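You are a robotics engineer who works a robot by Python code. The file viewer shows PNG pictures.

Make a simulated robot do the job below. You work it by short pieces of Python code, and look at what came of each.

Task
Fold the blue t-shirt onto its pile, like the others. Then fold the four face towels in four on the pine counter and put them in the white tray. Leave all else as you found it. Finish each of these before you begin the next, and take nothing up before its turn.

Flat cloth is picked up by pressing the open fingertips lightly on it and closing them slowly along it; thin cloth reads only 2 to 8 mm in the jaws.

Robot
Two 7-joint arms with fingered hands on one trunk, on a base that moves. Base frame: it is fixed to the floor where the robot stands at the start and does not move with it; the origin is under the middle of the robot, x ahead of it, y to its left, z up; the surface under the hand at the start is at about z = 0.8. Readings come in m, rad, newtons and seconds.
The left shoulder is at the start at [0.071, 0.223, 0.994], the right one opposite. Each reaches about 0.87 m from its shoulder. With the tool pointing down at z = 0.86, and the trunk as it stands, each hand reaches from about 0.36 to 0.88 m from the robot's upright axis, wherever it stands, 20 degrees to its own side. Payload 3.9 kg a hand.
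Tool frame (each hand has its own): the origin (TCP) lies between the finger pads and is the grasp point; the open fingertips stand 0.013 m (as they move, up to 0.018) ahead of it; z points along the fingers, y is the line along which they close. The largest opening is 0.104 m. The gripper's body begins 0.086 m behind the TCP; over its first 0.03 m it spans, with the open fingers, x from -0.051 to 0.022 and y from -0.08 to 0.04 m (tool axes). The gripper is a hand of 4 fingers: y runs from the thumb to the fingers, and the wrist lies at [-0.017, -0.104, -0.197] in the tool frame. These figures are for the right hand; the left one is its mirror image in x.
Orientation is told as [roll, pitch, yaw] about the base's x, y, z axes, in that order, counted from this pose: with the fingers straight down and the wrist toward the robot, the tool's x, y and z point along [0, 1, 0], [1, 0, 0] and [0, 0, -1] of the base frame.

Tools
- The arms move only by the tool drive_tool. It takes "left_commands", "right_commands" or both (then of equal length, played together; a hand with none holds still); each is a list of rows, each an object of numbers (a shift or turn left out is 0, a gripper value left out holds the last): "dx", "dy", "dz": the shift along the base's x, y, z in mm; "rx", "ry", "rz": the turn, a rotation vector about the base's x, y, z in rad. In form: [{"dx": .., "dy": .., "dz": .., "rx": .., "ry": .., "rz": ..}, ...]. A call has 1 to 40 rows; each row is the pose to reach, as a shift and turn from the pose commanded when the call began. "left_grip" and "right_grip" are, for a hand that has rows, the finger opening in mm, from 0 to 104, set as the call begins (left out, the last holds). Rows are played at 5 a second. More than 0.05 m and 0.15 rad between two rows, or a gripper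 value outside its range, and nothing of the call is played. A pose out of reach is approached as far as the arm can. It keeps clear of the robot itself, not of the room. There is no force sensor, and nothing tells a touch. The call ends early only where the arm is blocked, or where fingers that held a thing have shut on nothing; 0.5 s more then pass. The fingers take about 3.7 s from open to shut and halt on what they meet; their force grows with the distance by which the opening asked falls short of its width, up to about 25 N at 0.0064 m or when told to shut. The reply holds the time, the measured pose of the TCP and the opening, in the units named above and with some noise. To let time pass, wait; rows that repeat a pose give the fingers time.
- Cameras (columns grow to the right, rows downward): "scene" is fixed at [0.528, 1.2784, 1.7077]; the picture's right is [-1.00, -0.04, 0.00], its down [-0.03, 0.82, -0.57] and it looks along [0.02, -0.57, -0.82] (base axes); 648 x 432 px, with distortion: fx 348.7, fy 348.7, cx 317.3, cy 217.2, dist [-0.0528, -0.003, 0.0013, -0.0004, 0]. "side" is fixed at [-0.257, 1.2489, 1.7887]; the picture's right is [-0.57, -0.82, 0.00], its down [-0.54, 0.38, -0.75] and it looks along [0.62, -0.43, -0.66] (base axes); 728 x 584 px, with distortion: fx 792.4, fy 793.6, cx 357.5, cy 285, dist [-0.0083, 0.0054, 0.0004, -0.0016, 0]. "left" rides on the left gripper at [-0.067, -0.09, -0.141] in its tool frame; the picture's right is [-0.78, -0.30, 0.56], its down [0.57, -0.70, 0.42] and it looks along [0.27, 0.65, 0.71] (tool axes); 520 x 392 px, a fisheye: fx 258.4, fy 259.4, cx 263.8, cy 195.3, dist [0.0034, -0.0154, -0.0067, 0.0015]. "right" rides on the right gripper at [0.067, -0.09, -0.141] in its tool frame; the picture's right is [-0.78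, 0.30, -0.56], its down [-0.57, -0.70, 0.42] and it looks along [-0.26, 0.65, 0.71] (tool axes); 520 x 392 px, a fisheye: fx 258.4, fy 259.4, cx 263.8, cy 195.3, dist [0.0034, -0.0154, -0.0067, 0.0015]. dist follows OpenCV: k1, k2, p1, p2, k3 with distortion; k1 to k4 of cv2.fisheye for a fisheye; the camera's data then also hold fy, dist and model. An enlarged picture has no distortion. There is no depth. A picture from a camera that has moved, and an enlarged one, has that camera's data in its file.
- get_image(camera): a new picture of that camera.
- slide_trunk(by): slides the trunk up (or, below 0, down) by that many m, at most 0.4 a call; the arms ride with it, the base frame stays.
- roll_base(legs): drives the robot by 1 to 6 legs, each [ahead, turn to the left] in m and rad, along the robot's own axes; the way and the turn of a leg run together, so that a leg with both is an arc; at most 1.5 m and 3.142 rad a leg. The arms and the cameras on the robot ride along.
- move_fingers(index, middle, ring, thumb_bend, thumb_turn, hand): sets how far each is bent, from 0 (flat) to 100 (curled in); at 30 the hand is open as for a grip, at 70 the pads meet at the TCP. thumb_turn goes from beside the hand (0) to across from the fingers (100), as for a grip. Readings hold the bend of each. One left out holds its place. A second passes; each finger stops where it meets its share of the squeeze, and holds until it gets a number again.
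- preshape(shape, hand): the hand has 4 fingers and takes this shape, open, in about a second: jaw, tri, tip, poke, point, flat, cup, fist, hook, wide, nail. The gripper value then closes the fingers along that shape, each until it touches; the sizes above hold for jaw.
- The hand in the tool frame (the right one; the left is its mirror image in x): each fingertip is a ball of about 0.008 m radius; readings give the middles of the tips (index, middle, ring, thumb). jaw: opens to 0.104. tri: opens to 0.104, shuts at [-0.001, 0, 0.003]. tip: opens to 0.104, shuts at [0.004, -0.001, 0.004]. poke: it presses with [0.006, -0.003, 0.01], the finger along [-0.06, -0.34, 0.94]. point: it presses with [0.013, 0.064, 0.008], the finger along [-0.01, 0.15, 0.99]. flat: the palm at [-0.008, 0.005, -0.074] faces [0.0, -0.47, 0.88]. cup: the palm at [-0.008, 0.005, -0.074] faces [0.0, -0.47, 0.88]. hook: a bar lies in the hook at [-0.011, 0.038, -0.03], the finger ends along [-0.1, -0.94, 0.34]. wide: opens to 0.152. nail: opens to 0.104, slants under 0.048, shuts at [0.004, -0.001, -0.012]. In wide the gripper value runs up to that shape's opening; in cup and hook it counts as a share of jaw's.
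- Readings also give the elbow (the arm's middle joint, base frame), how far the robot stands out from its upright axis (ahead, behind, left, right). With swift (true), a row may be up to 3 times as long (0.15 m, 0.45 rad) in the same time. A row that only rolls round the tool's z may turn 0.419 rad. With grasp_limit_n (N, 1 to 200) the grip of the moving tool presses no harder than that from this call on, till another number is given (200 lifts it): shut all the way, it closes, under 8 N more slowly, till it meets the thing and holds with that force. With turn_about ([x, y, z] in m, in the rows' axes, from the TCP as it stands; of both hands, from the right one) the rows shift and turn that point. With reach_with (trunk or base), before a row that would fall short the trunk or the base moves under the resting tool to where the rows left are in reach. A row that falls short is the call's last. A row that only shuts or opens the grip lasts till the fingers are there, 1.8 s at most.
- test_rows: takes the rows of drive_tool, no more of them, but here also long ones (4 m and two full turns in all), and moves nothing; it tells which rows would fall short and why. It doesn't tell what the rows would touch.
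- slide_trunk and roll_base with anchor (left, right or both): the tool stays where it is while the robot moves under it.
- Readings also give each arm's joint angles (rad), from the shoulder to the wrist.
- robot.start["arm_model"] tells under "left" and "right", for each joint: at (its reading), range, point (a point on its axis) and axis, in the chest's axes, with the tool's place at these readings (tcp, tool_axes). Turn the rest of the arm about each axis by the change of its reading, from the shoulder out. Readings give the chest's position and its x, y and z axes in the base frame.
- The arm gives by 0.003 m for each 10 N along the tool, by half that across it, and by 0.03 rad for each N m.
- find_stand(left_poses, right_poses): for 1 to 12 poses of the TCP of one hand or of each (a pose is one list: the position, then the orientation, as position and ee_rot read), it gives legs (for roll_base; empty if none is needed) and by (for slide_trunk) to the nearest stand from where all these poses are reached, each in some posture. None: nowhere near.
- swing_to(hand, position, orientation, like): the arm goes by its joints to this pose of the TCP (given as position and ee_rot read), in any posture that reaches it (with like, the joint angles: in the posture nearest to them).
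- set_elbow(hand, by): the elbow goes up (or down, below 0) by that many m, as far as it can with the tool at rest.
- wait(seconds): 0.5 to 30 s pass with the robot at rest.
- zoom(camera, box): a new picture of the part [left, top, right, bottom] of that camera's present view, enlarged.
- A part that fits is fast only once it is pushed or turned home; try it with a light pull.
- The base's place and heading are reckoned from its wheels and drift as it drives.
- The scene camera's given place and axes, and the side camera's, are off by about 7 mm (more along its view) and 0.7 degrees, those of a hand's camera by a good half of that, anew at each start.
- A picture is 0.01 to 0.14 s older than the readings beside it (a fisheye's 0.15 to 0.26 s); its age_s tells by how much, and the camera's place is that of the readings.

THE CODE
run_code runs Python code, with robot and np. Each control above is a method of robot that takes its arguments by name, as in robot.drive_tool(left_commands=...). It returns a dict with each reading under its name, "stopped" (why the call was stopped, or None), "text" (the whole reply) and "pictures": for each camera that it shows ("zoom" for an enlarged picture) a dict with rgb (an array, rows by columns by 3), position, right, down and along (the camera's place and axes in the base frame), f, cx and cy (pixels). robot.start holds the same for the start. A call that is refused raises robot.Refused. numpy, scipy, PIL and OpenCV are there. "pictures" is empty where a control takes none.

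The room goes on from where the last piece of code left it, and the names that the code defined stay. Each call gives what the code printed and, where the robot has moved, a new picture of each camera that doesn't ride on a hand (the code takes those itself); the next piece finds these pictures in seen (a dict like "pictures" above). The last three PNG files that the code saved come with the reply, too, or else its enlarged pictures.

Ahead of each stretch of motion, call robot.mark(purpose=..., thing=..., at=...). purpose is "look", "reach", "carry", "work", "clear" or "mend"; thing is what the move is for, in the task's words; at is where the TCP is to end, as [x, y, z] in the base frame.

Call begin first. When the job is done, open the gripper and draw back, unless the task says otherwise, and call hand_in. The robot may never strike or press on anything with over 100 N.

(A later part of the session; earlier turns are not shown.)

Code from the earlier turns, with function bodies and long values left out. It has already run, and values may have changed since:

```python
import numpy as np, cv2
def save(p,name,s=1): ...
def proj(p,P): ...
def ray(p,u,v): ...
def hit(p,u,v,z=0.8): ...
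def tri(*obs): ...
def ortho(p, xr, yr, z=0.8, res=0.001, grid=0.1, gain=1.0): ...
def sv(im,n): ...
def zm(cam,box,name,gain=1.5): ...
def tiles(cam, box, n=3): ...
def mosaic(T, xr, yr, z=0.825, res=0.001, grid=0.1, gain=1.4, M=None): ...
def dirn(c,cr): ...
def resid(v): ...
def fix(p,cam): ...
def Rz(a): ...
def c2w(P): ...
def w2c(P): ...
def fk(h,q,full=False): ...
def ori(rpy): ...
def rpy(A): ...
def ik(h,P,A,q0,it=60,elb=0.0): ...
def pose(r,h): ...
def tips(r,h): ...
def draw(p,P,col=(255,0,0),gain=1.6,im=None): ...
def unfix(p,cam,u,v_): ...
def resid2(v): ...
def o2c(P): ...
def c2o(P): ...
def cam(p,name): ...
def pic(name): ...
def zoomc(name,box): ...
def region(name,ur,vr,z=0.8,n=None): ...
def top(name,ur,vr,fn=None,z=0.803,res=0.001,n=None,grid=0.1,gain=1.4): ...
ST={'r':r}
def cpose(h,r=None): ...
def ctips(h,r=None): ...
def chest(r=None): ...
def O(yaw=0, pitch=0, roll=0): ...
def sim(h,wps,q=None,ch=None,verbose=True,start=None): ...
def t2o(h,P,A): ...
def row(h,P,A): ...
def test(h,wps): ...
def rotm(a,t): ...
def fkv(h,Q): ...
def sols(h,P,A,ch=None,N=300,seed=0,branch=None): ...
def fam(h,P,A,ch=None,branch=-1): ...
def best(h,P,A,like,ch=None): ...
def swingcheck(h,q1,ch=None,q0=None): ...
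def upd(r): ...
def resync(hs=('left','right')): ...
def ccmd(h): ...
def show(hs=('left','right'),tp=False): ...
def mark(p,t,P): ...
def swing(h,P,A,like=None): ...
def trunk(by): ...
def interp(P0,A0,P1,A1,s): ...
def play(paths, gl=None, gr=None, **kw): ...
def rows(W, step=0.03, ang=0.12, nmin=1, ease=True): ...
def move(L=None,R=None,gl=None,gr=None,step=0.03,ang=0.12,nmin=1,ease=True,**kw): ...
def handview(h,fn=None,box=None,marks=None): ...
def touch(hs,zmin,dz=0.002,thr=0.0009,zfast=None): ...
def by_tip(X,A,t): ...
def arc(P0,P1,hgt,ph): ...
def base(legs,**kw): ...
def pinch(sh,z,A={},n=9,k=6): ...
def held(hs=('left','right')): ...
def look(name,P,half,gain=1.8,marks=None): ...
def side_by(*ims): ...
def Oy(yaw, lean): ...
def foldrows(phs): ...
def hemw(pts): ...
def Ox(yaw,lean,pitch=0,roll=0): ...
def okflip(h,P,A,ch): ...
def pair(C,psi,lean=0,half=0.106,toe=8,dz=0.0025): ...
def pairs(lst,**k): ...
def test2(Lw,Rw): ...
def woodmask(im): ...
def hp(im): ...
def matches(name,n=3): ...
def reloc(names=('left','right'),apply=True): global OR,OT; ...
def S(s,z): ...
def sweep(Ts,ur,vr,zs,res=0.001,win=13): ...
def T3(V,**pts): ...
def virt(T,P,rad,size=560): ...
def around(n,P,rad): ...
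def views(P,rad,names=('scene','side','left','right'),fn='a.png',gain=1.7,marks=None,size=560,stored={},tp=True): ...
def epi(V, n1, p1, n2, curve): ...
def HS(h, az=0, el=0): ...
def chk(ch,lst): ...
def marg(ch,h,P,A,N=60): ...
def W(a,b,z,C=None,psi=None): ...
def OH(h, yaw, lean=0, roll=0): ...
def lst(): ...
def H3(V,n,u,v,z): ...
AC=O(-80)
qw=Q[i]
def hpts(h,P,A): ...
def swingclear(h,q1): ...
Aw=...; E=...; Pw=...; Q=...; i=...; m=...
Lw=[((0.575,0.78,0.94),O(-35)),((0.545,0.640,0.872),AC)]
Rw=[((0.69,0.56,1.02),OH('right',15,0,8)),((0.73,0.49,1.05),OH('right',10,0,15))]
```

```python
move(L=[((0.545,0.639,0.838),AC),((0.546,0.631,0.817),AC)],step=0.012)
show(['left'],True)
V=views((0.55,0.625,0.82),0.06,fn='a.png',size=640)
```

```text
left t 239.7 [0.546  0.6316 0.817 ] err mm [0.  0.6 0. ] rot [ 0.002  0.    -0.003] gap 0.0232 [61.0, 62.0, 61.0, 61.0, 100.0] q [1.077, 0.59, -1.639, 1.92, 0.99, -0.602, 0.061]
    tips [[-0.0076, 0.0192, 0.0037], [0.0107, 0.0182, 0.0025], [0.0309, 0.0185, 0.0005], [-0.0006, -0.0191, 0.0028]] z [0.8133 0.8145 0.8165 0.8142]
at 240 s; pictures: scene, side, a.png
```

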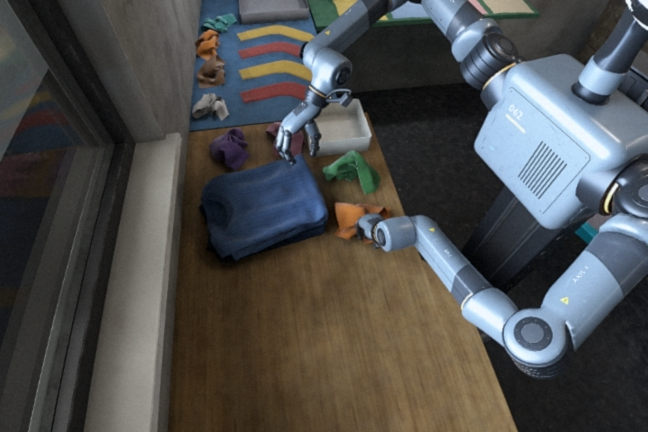

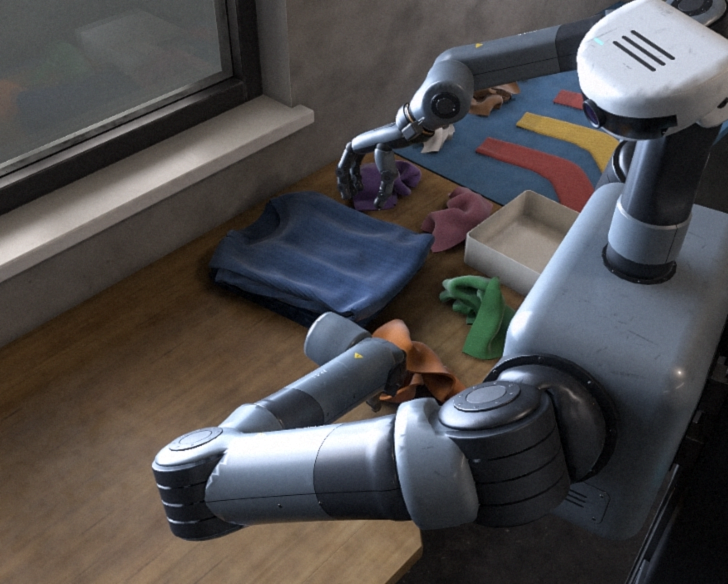

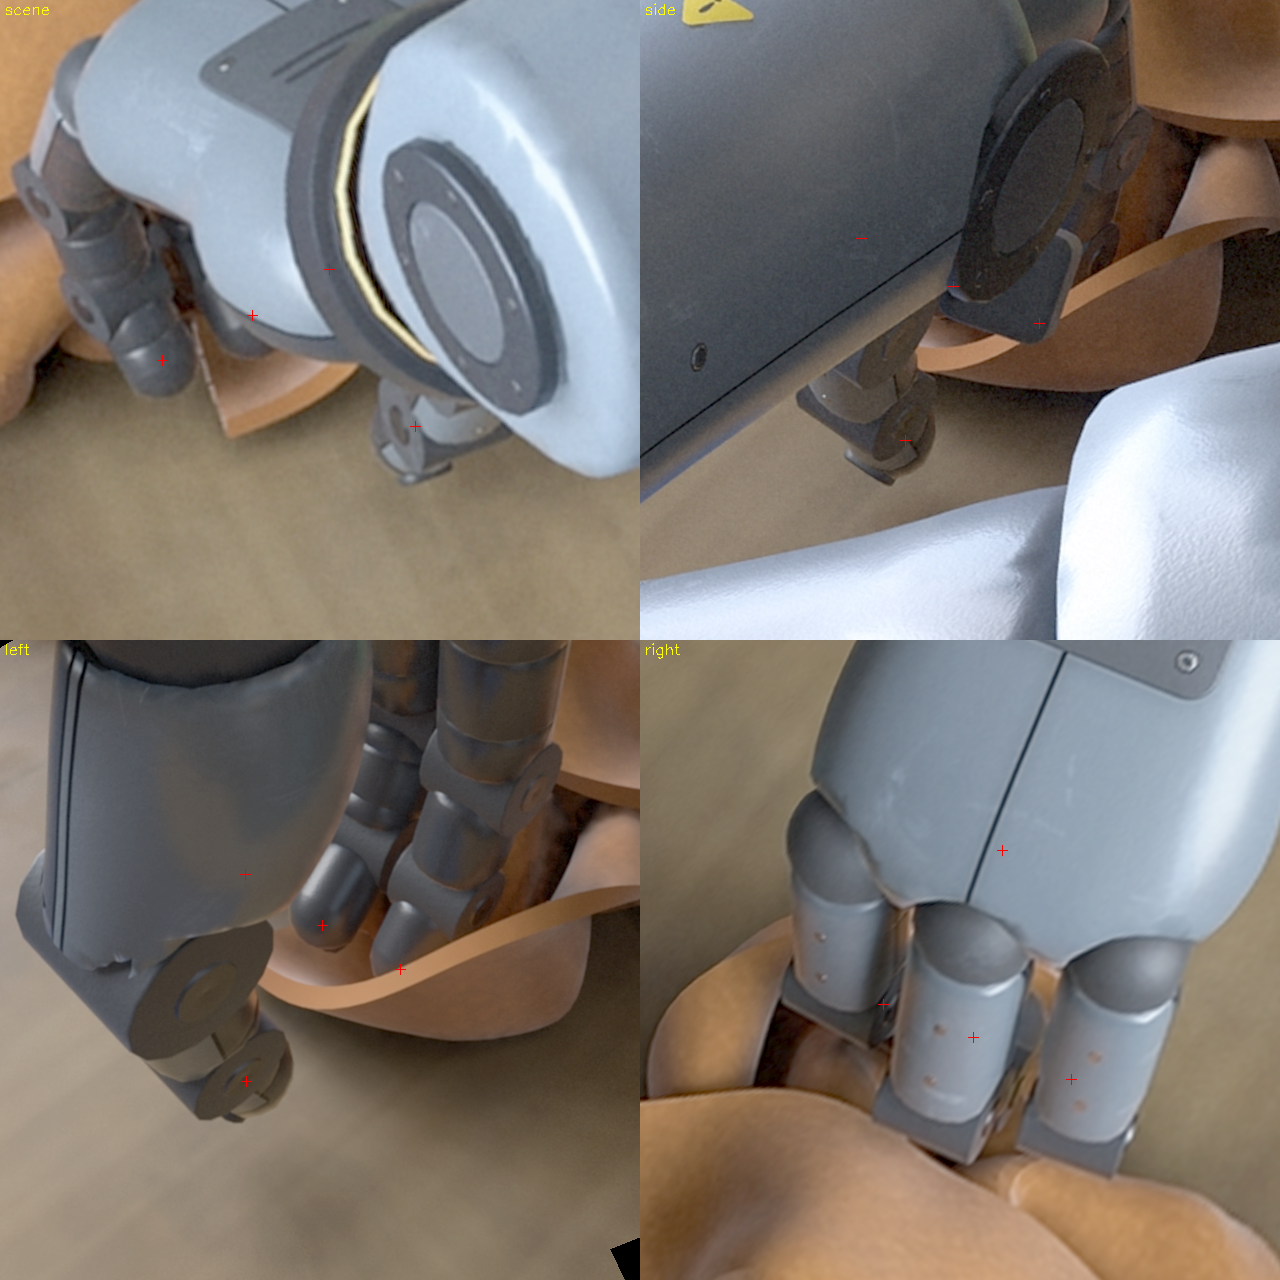

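```python
pinch({'left':0.011},{'left':0.8145},n=6,k=4)
show(['left'],True)
z,im=handview('left','a.png')
```

```text
left gap 0.0 thumb to index, middle mm [15.2 13.4] [69.0, 71.0, 72.0, 70.0, 100.0] (empty 12.7, 15.0)
left t 241.3 [0.5481 0.6208 0.8148] err mm [0.2 0.7 0.3] rot [ 0.002  0.    -0.003] gap 0.0 [69.0, 71.0, 72.0, 70.0, 100.0] q [1.075, 0.553, -1.635, 1.89, 0.983, -0.607, 0.072]
    tips [[-0.0075, 0.0047, 0.0053], [0.0106, 0.0035, 0.0042], [0.0295, 0.0, 0.0012], [0.0022, -0.007, 0.0042]] z [0.8095 0.8106 0.8136 0.8106]
at 241 s; pictures: scene, side, a.png
```

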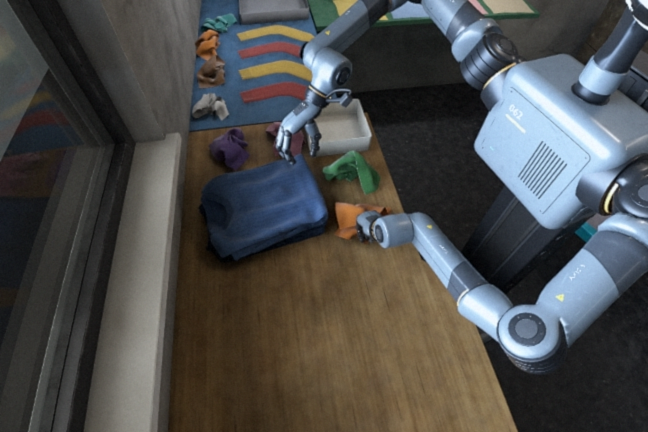

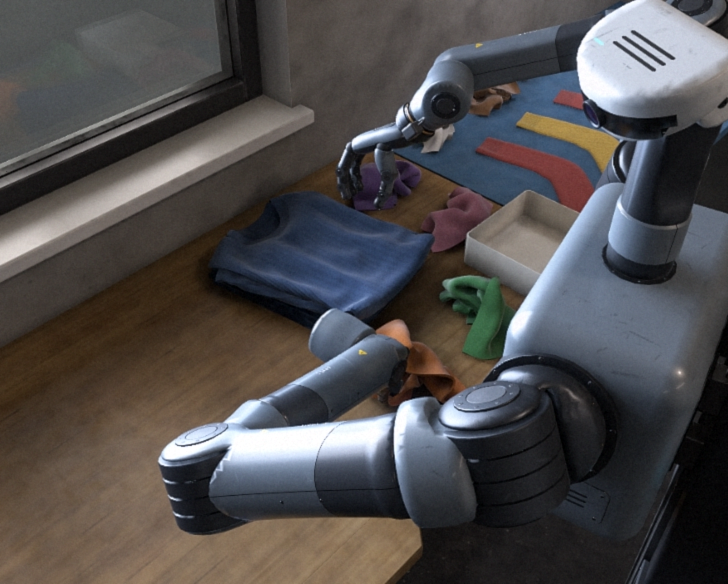

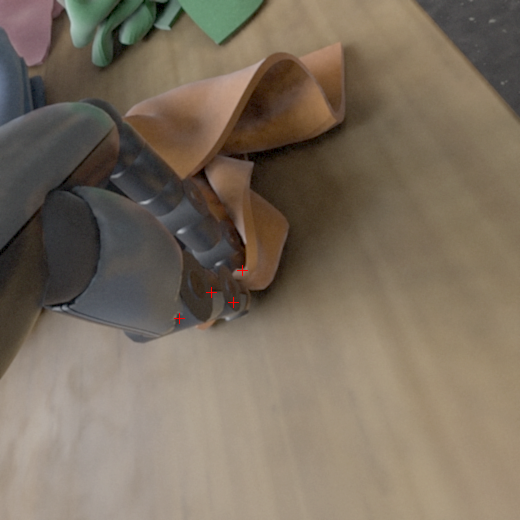

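```python
Ph=W(0.05,0.06,1.24);print(Ph)
mark('work','orange face towel',Ph)
move(L=[((0.552,0.64,0.87),AC),((0.58,0.72,1.0),O(-55)),((0.63,0.83,1.14),O(-20)),(Ph,O(12))],step=0.035,ang=0.14)
robot.wait(seconds=1.0);held(['left']);show(['left'])
V=views(Ph-[0,0,0.2],0.27,fn='a.png',size=640)
```

```text
[0.6664 0.8991 1.24  ]
left gap 0.0 thumb to index, middle mm [13.  10.9] [70.0, 70.0, 72.0, 70.0, 100.0] (empty 12.7, 15.0)
left t 245.2 [0.6666 0.8994 1.2405] err mm [0.2 0.3 0.5] rot [-0.003 -0.001  0.   ] gap 0.0 [70.0, 70.0, 72.0, 70.0, 100.0] q [1.593, 1.304, -1.077, 2.154, 1.379, -1.477, 1.225]
at 250 s; pictures: scene, side, a.png
```

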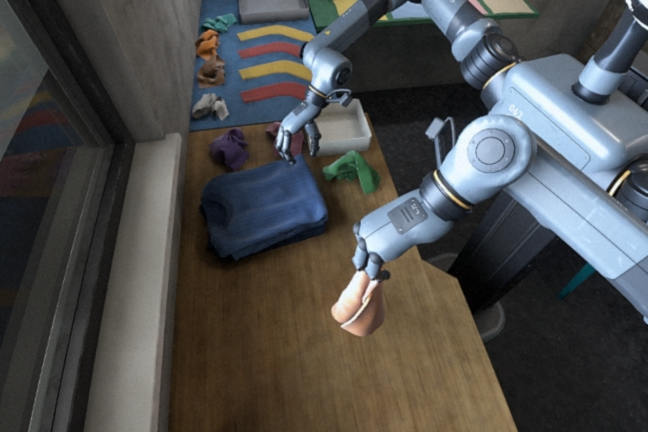

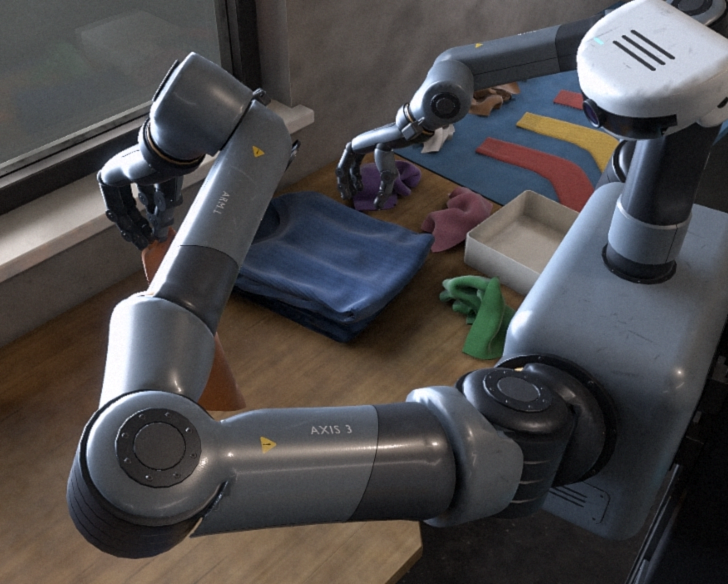

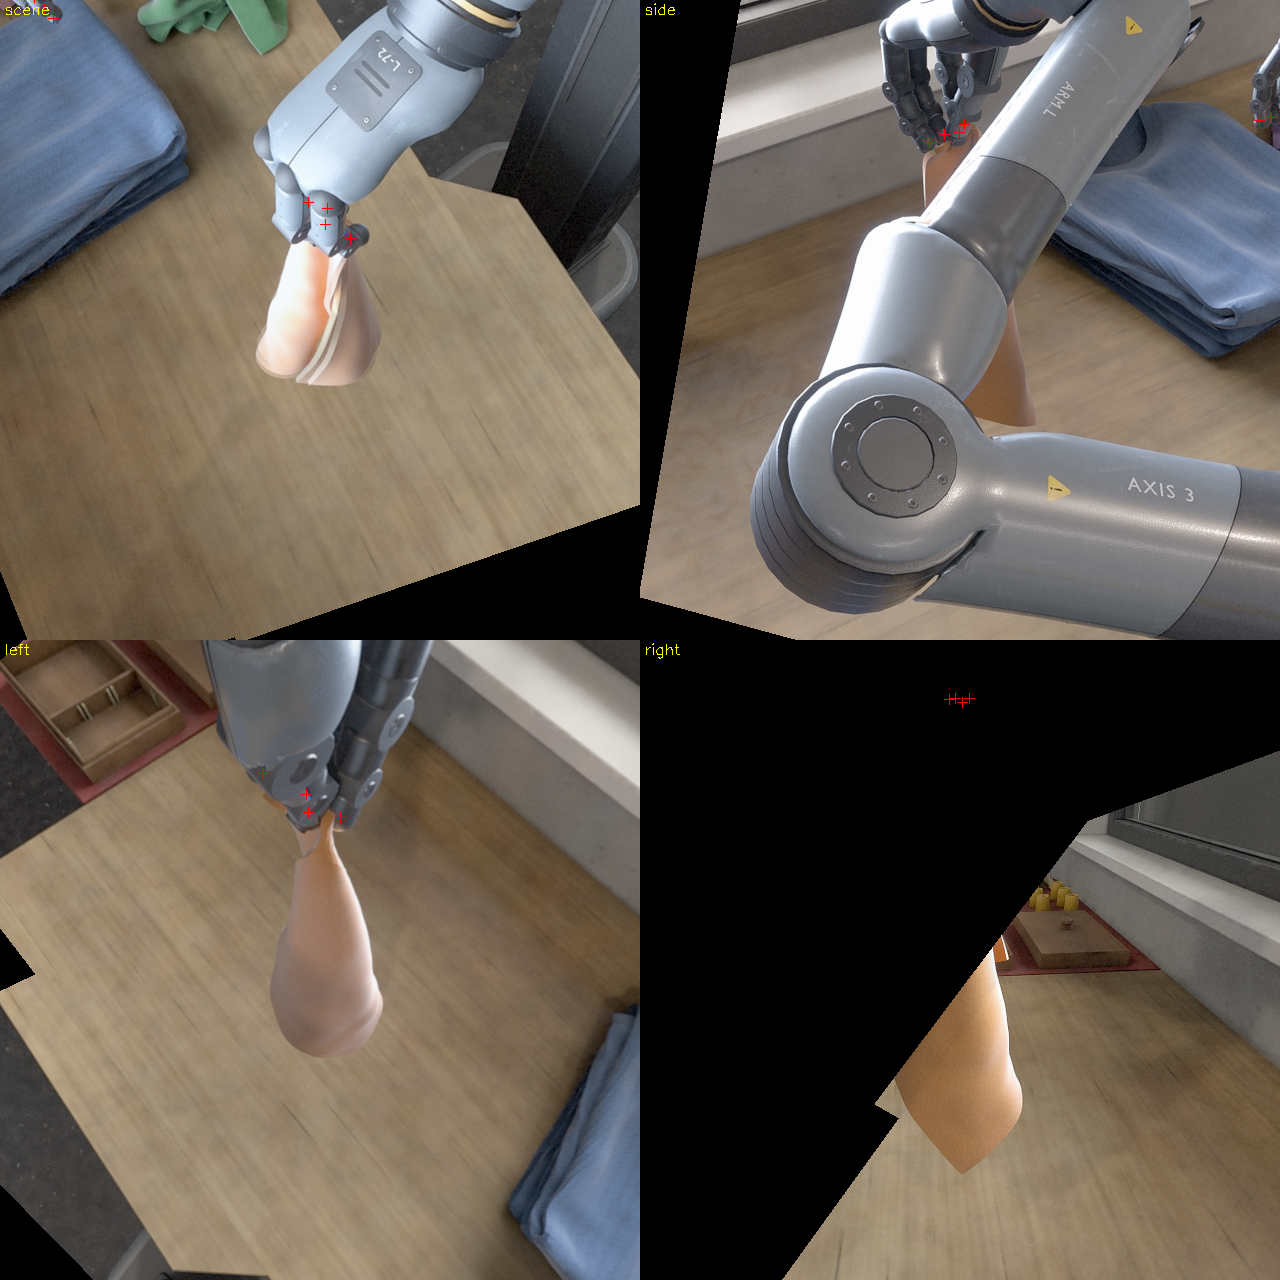

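```python
V=views((0.675,0.92,1.0),0.085,names=('scene','side','left','right'),fn='a.png',size=640,gain=1.0)
V2=views((0.667,0.9,1.225),0.05,names=('scene','side','left'),fn='b.png',size=600,gain=1.3)
```

```text
at 250 s; pictures: a.png, b.png
```

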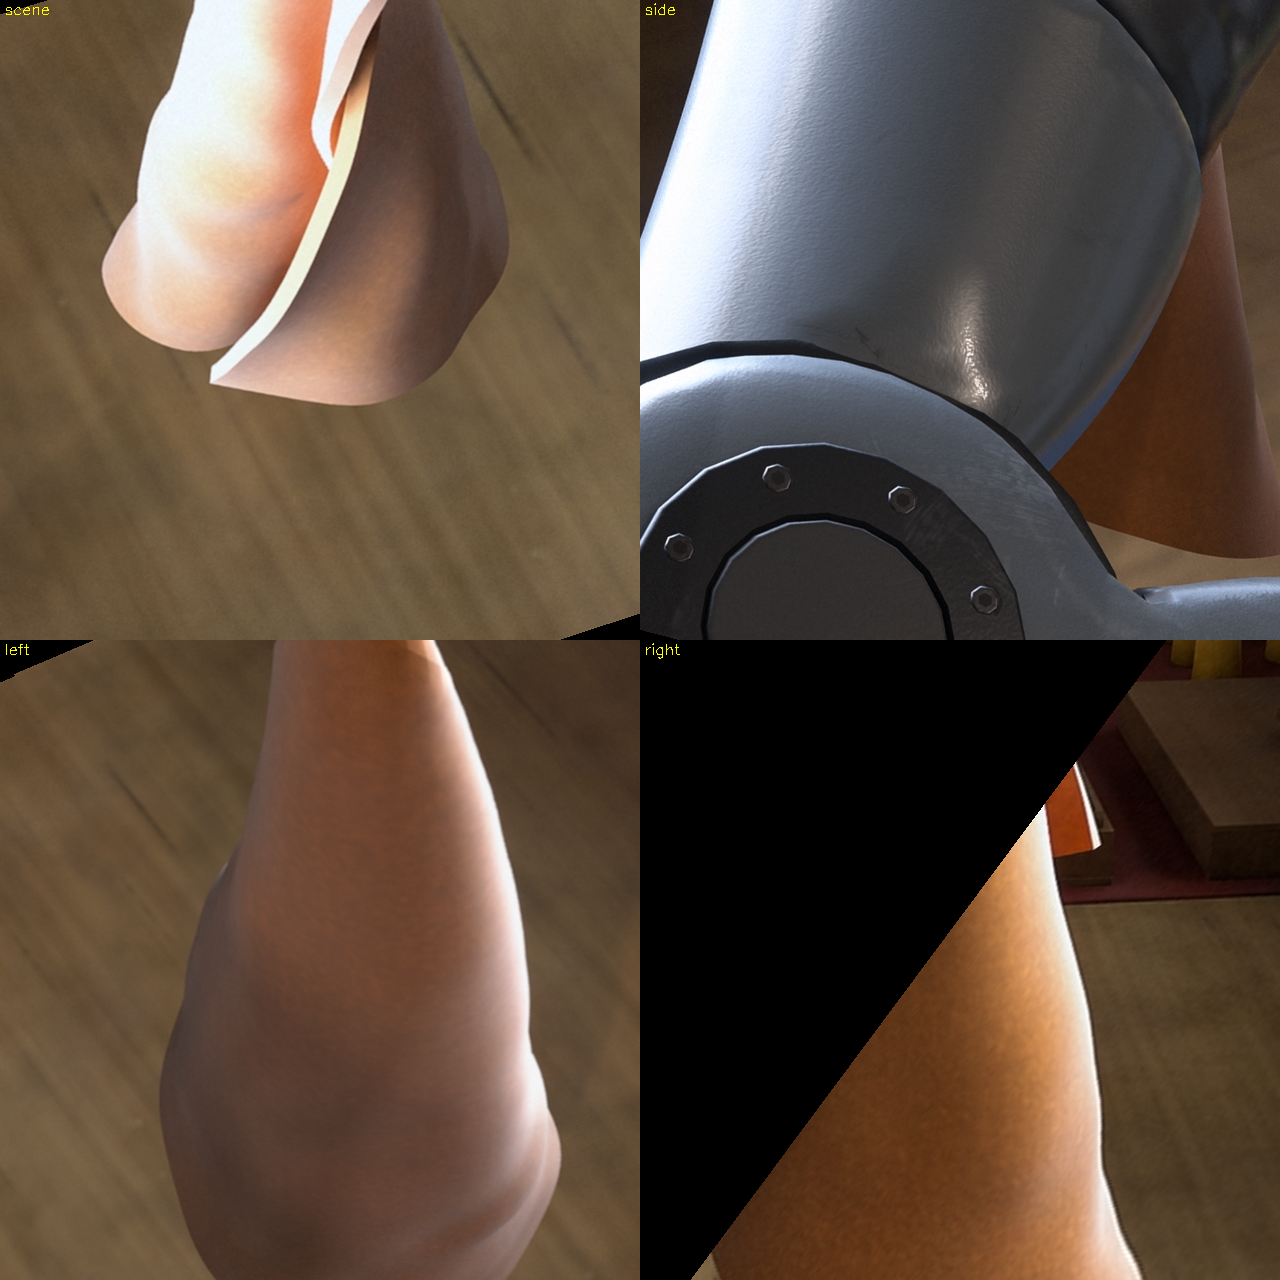

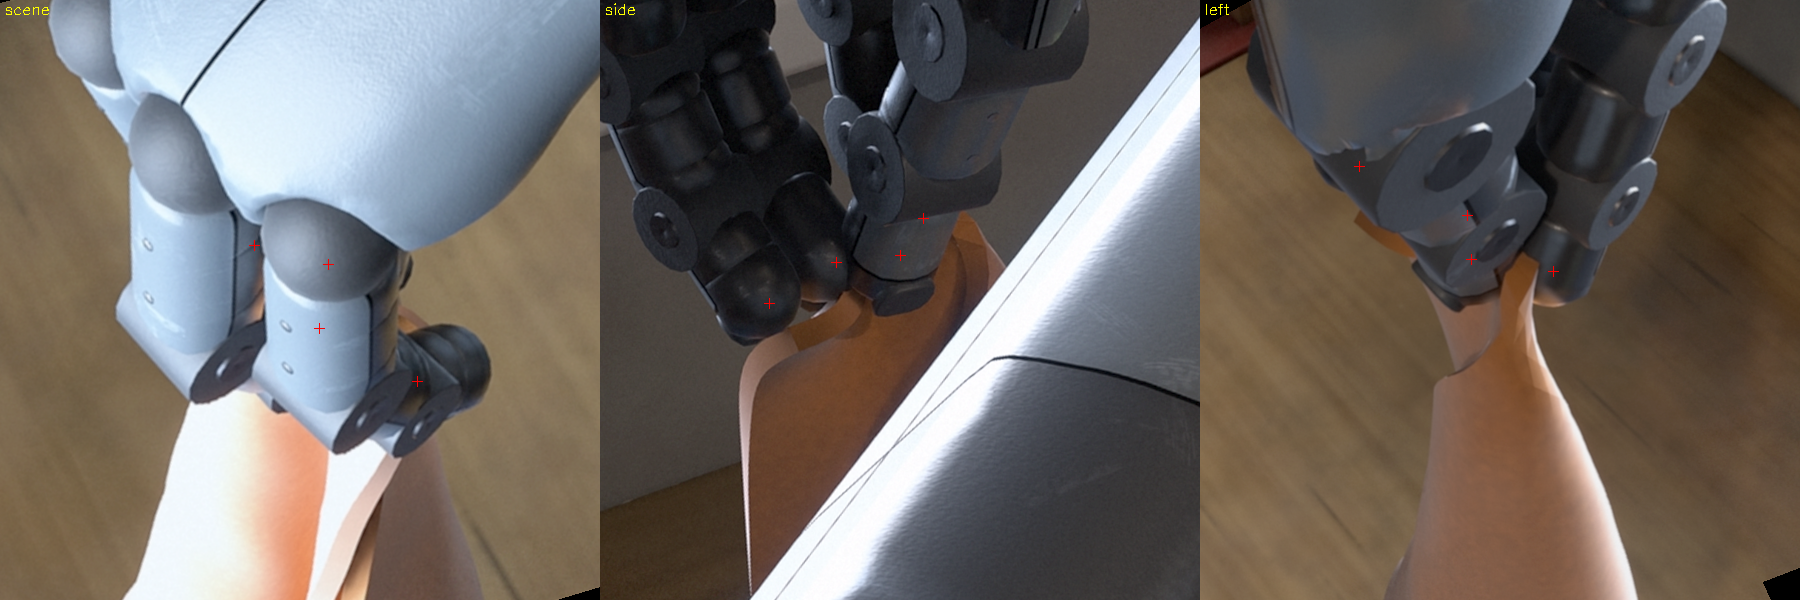

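```python
upd(robot.get_image(camera='scene')) if False else None
D1=T3(V,scene=(212,378),right=(1098,847))
print('D1 rel',D1-Ph,np.linalg.norm(D1-Ph))
for p in [(270,315),(320,215),(350,130),(370,50)]:
    print([np.round(H3(V,'scene',*p,z)-Ph,3) for z in (1.0,1.05,1.1)])
for p in [(280,393),(360,405),(440,365),(505,260),(200,350),(105,270)]:
    print(p,[np.round(H3(V,'scene',*p,z)-Ph,3) for z in (0.98,0.95,0.92)])
V3=views((0.67,0.89,0.92),0.12,names=('right',),fn='a.png',size=700,gain=1.3,marks=[Ph-[0,0,d] for d in (0.3,0.35,0.38,0.4)])
```

```text
[0.7116 0.929  1.0274] res mm [1. 1.]
D1 rel [ 0.0452  0.0299 -0.2126] 0.21944890071290885
[array([ 0.02 ,  0.014, -0.24 ]), array([ 0.027,  0.029, -0.19 ]), array([ 0.034,  0.044, -0.14 ])]
[array([-0.005, -0.005, -0.24 ]), array([ 0.003,  0.011, -0.19 ]), array([ 0.012,  0.028, -0.14 ])]
[array([-0.024, -0.024, -0.24 ]), array([-0.014, -0.006, -0.19 ]), array([-0.004,  0.012, -0.14 ])]
[array([-0.04 , -0.042, -0.24 ]), array([-0.029, -0.023, -0.19 ]), array([-0.017, -0.004, -0.14 ])]
(280, 393) [array([ 0.025,  0.028, -0.26 ]), array([ 0.021,  0.02 , -0.29 ]), array([ 0.017,  0.012, -0.32 ])]
(360, 405) [array([ 0.007,  0.041, -0.26 ]), array([ 0.003,  0.034, -0.29 ]), array([-0.002,  0.026, -0.32 ])]
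(440, 365) [array([-0.017,  0.041, -0.26 ]), array([-0.023,  0.034, -0.29 ]), array([-0.029,  0.026, -0.32 ])]
(505, 260) [array([-0.048,  0.023, -0.26 ]), array([-0.055,  0.015, -0.29 ]), array([-0.061,  0.006, -0.32 ])]
(200, 350) [array([ 0.038,  0.008, -0.26 ]), array([ 0.035, -0.002, -0.29 ]), array([ 0.032, -0.011, -0.32 ])]
(105, 270) [array([ 0.051, -0.025, -0.26 ]), array([ 0.048, -0.036, -0.29 ]), array([ 0.046, -0.046, -0.32 ])]
at 250 s; pictures: a.png
```

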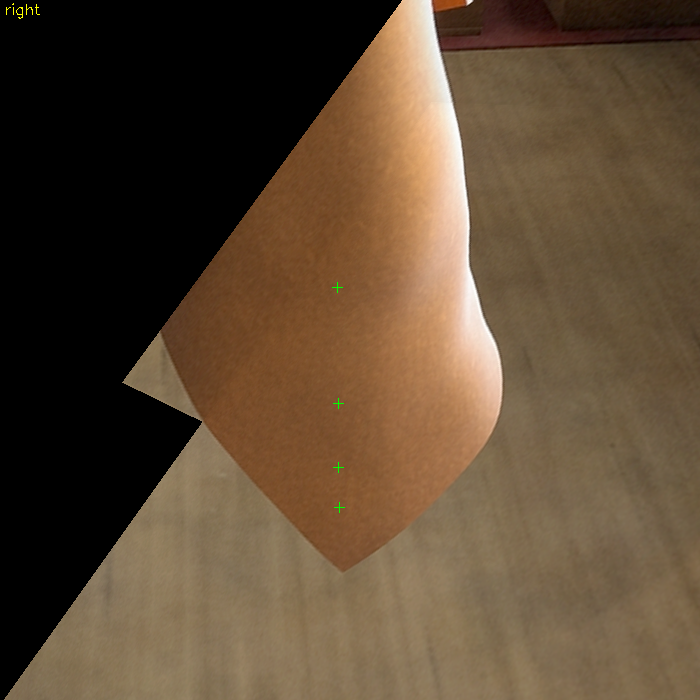

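```python
Lw=[((0.69,1.02,1.215),O(12)),((0.70,1.075,1.17),O(12)),((0.68,1.01,1.135),O(10)),((0.65,0.915,1.085),O(5)),((0.62,0.815,1.0),O(0)),((0.597,0.74,0.905),OH('left',-5,0,-8)),((0.587,0.705,0.85),OH('left',-5,0,-15))]
t=test('left',Lw)
if 'every row' in t['text']:
    mark('work','orange face towel',Lw[-1][0])
    move(L=Lw,step=0.03)
held(['left']);show(['left'])
V=views((0.63,0.87,0.83),0.23,fn='a.png',size=640,gain=1.4)
```

```text
left every row is in reach
left fingertips at the last pose, as now bent (base frame): [[0.474, 0.82, 0.845], [0.473, 0.838, 0.848], [0.466, 0.853, 0.857], [0.466, 0.829, 0.848]]
left gap 0.0 thumb to index, middle mm [13.  10.9] [70.0, 70.0, 72.0, 70.0, 100.0] (empty 12.7, 15.0)
left t 255.0 [0.5865 0.7055 0.8502] err mm [-0.5  0.5  0.2] rot [ 0.002 -0.     0.002] gap 0.0 [70.0, 70.0, 72.0, 70.0, 100.0] q [1.119, 0.499, -1.74, 2.002, 0.325, -1.515, 1.6]
at 255 s; pictures: scene, side, a.png
```

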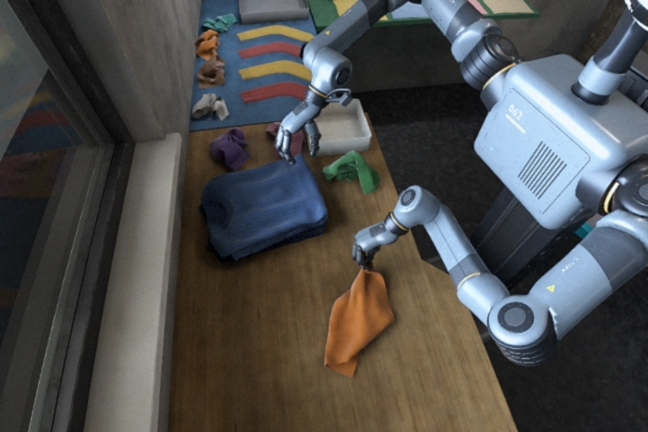

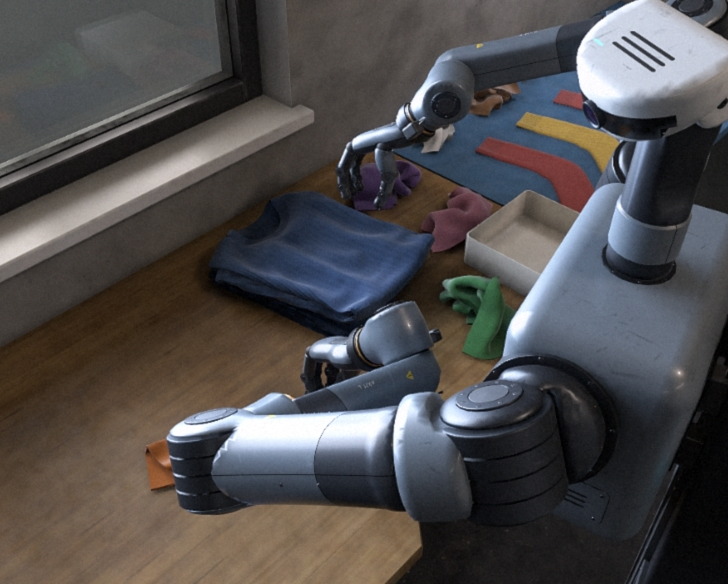

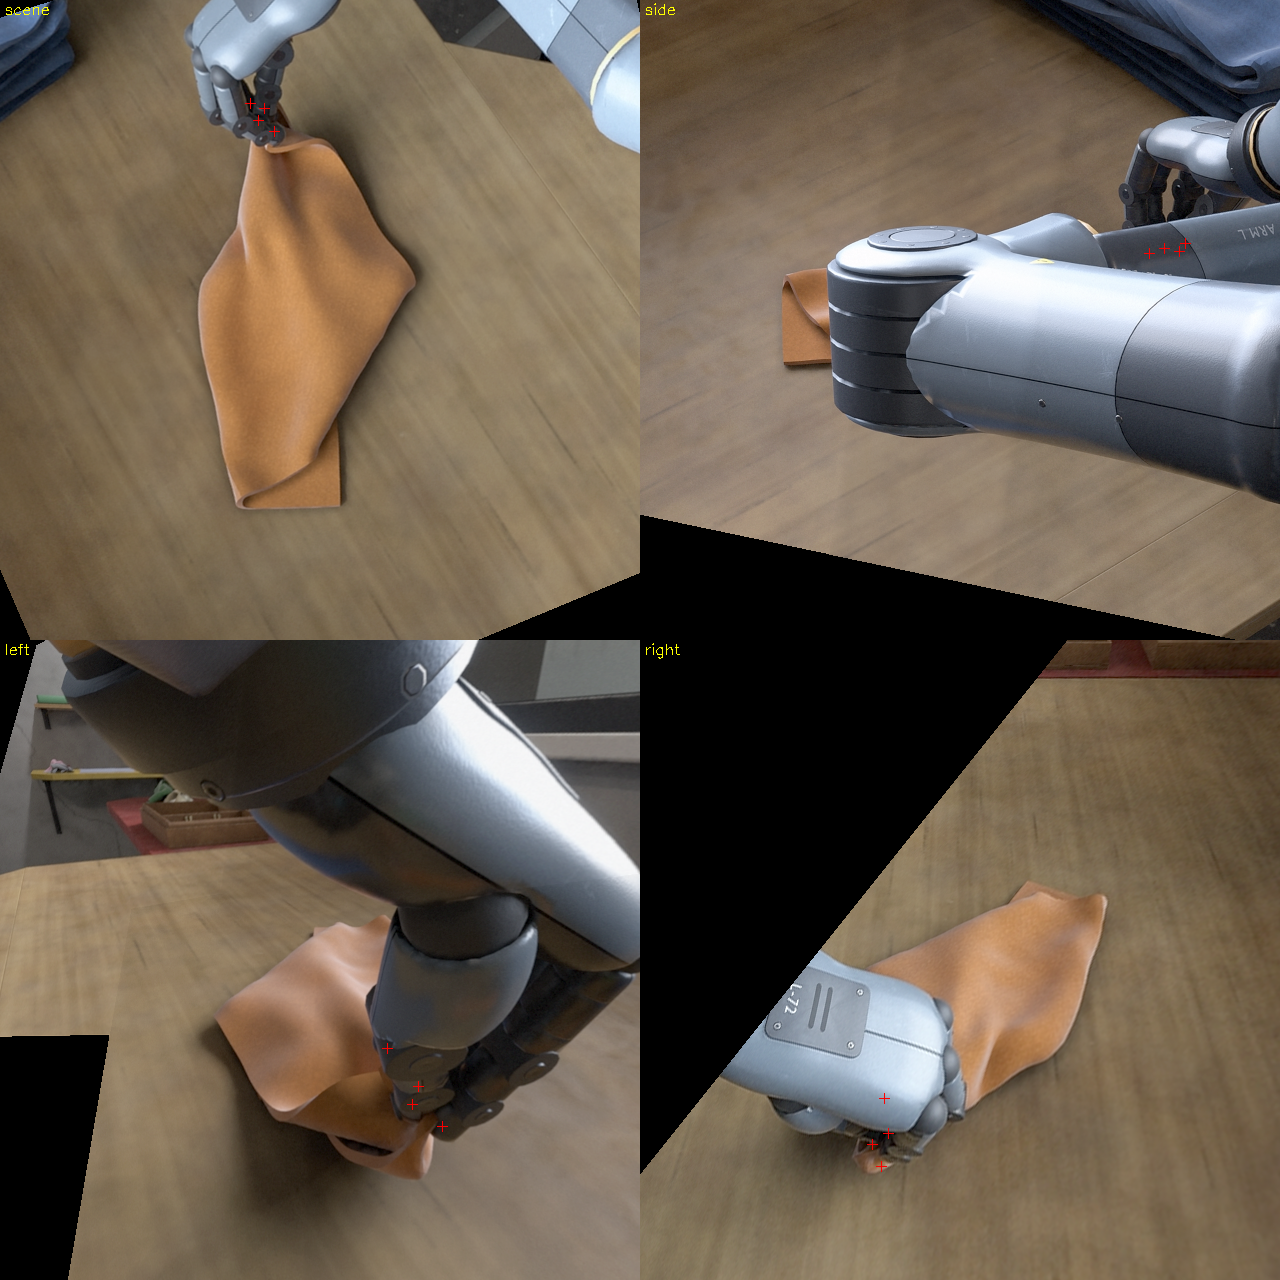

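```python
im,T=top('scene',(0.45,0.85),(0.62,1.12),'a.png',z=0.808,res=0.0005,grid=0.05)
V=views((0.54,0.86,0.81),0.08,names=('scene','left','right'),fn='b.png',size=600,gain=1.5)
V2=views((0.67,1.03,0.81),0.07,names=('scene','side','right'),fn='c.png',size=600,gain=1.5)
```

```text
at 255 s; pictures: a.png, b.png, c.png
```

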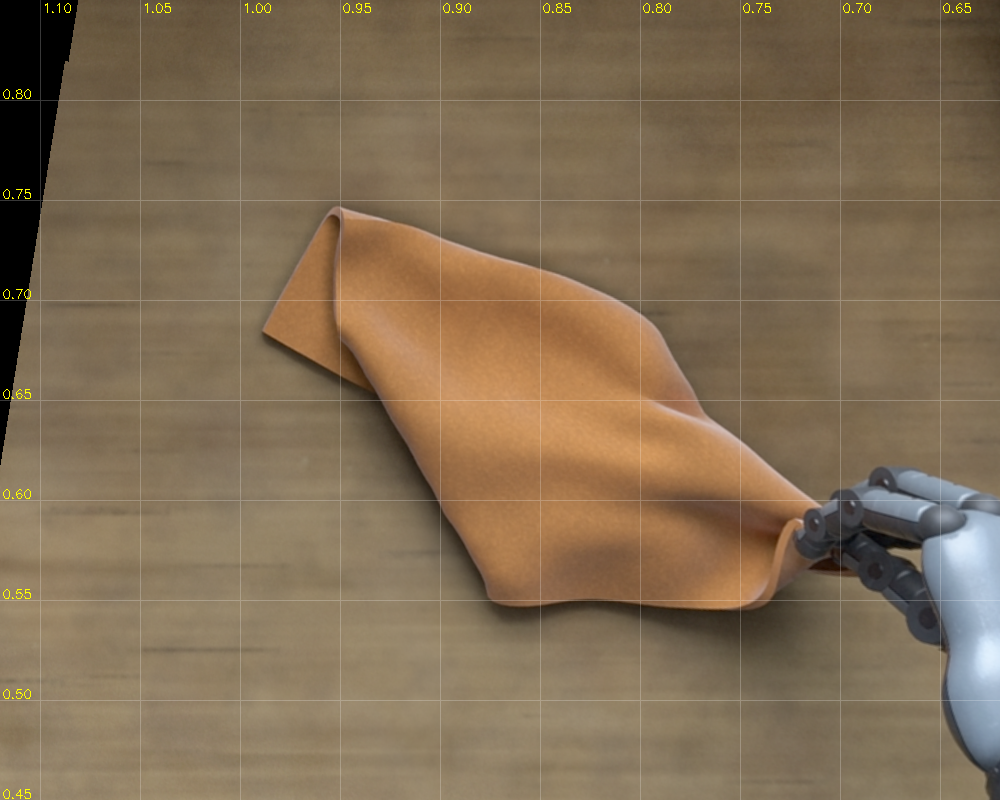

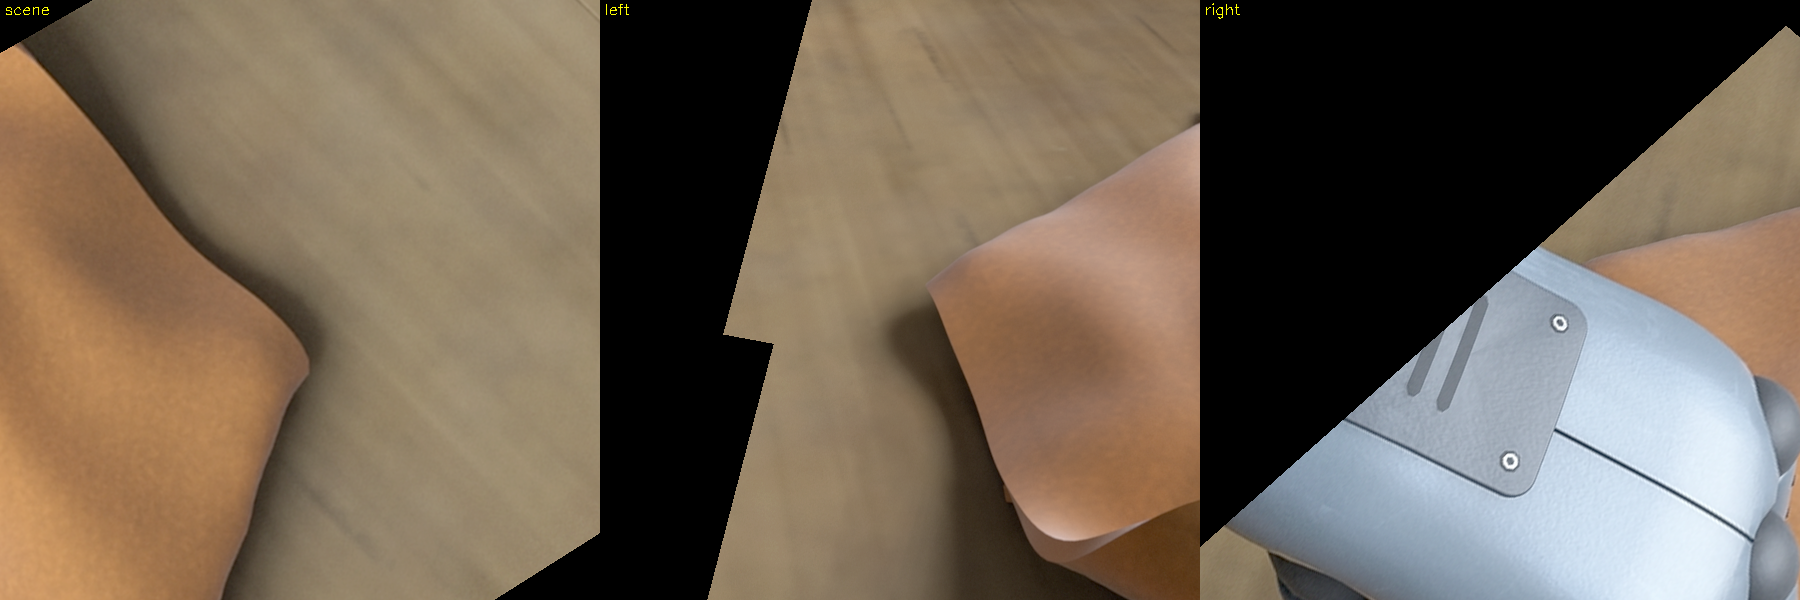

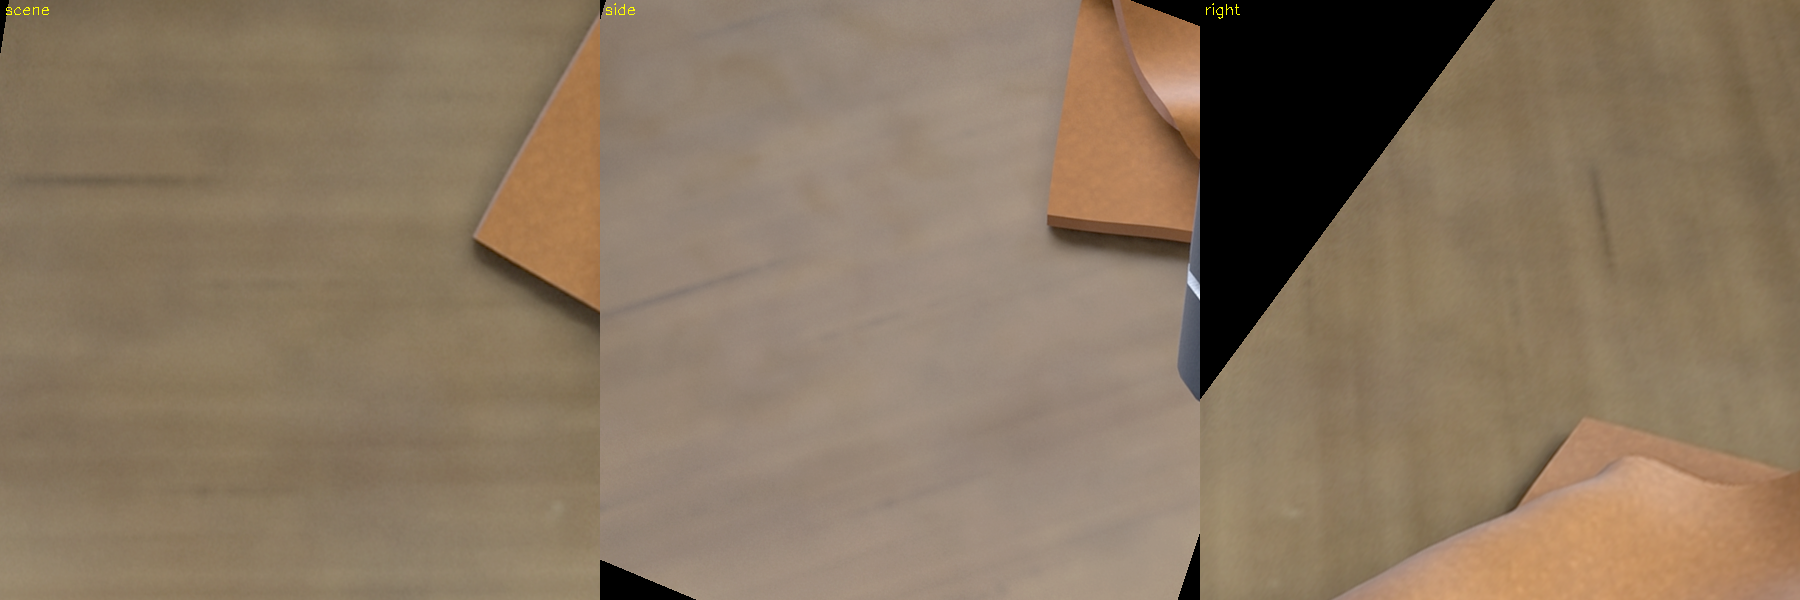

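```python
B=T3(V,scene=(308,368),left=(928,288))
Lw=[((0.565,0.635,0.84),OH('left',-5,0,-15))]
mark('work','orange face towel',Lw[-1][0])
move(L=Lw,step=0.025)
P,A=ccmd('left')
mark('clear','orange face towel',(0.72,1.03,1.0))
play({'left':[(P,A),(P+[0,-0.003,0.002],A),(P+[0,-0.008,0.012],A)]},gl=40)
move(L=[((0.57,0.63,0.91),OH('left',0,0,-8)),((0.63,0.80,0.98),O(10)),((0.72,1.03,1.0),O(30))],step=0.04)
show()
im,T=top('scene',(0.45,0.85),(0.55,1.05),'a.png',z=0.808,res=0.0005,grid=0.05)
V=views((0.60,0.80,0.82),0.2,fn='b.png',size=640,gain=1.4)
```

```text
[0.5503 0.874  0.804 ] res mm [0.4 0.4]
left t 261.0 [0.7202 1.0307 1.0003] err mm [0.2 0.7 0.3] rot [-0.005  0.003 -0.002] gap 0.0414 [55.0, 54.0, 55.0, 53.0, 100.0] q [1.004, 1.215, -1.145, 1.941, 0.784, -1.239, 1.395]
right t 261.0 [0.73   0.4905 1.0497] err mm [ 0.   0.5 -0.3] rot [ 0.004 -0.001  0.004] gap 0.0412 [55.0, 54.0, 54.0, 54.0, 100.0] q [1.77, 1.876, -2.007, 1.974, -1.424, 0.553, -2.648]
at 261 s; pictures: scene, side, a.png, b.png
```

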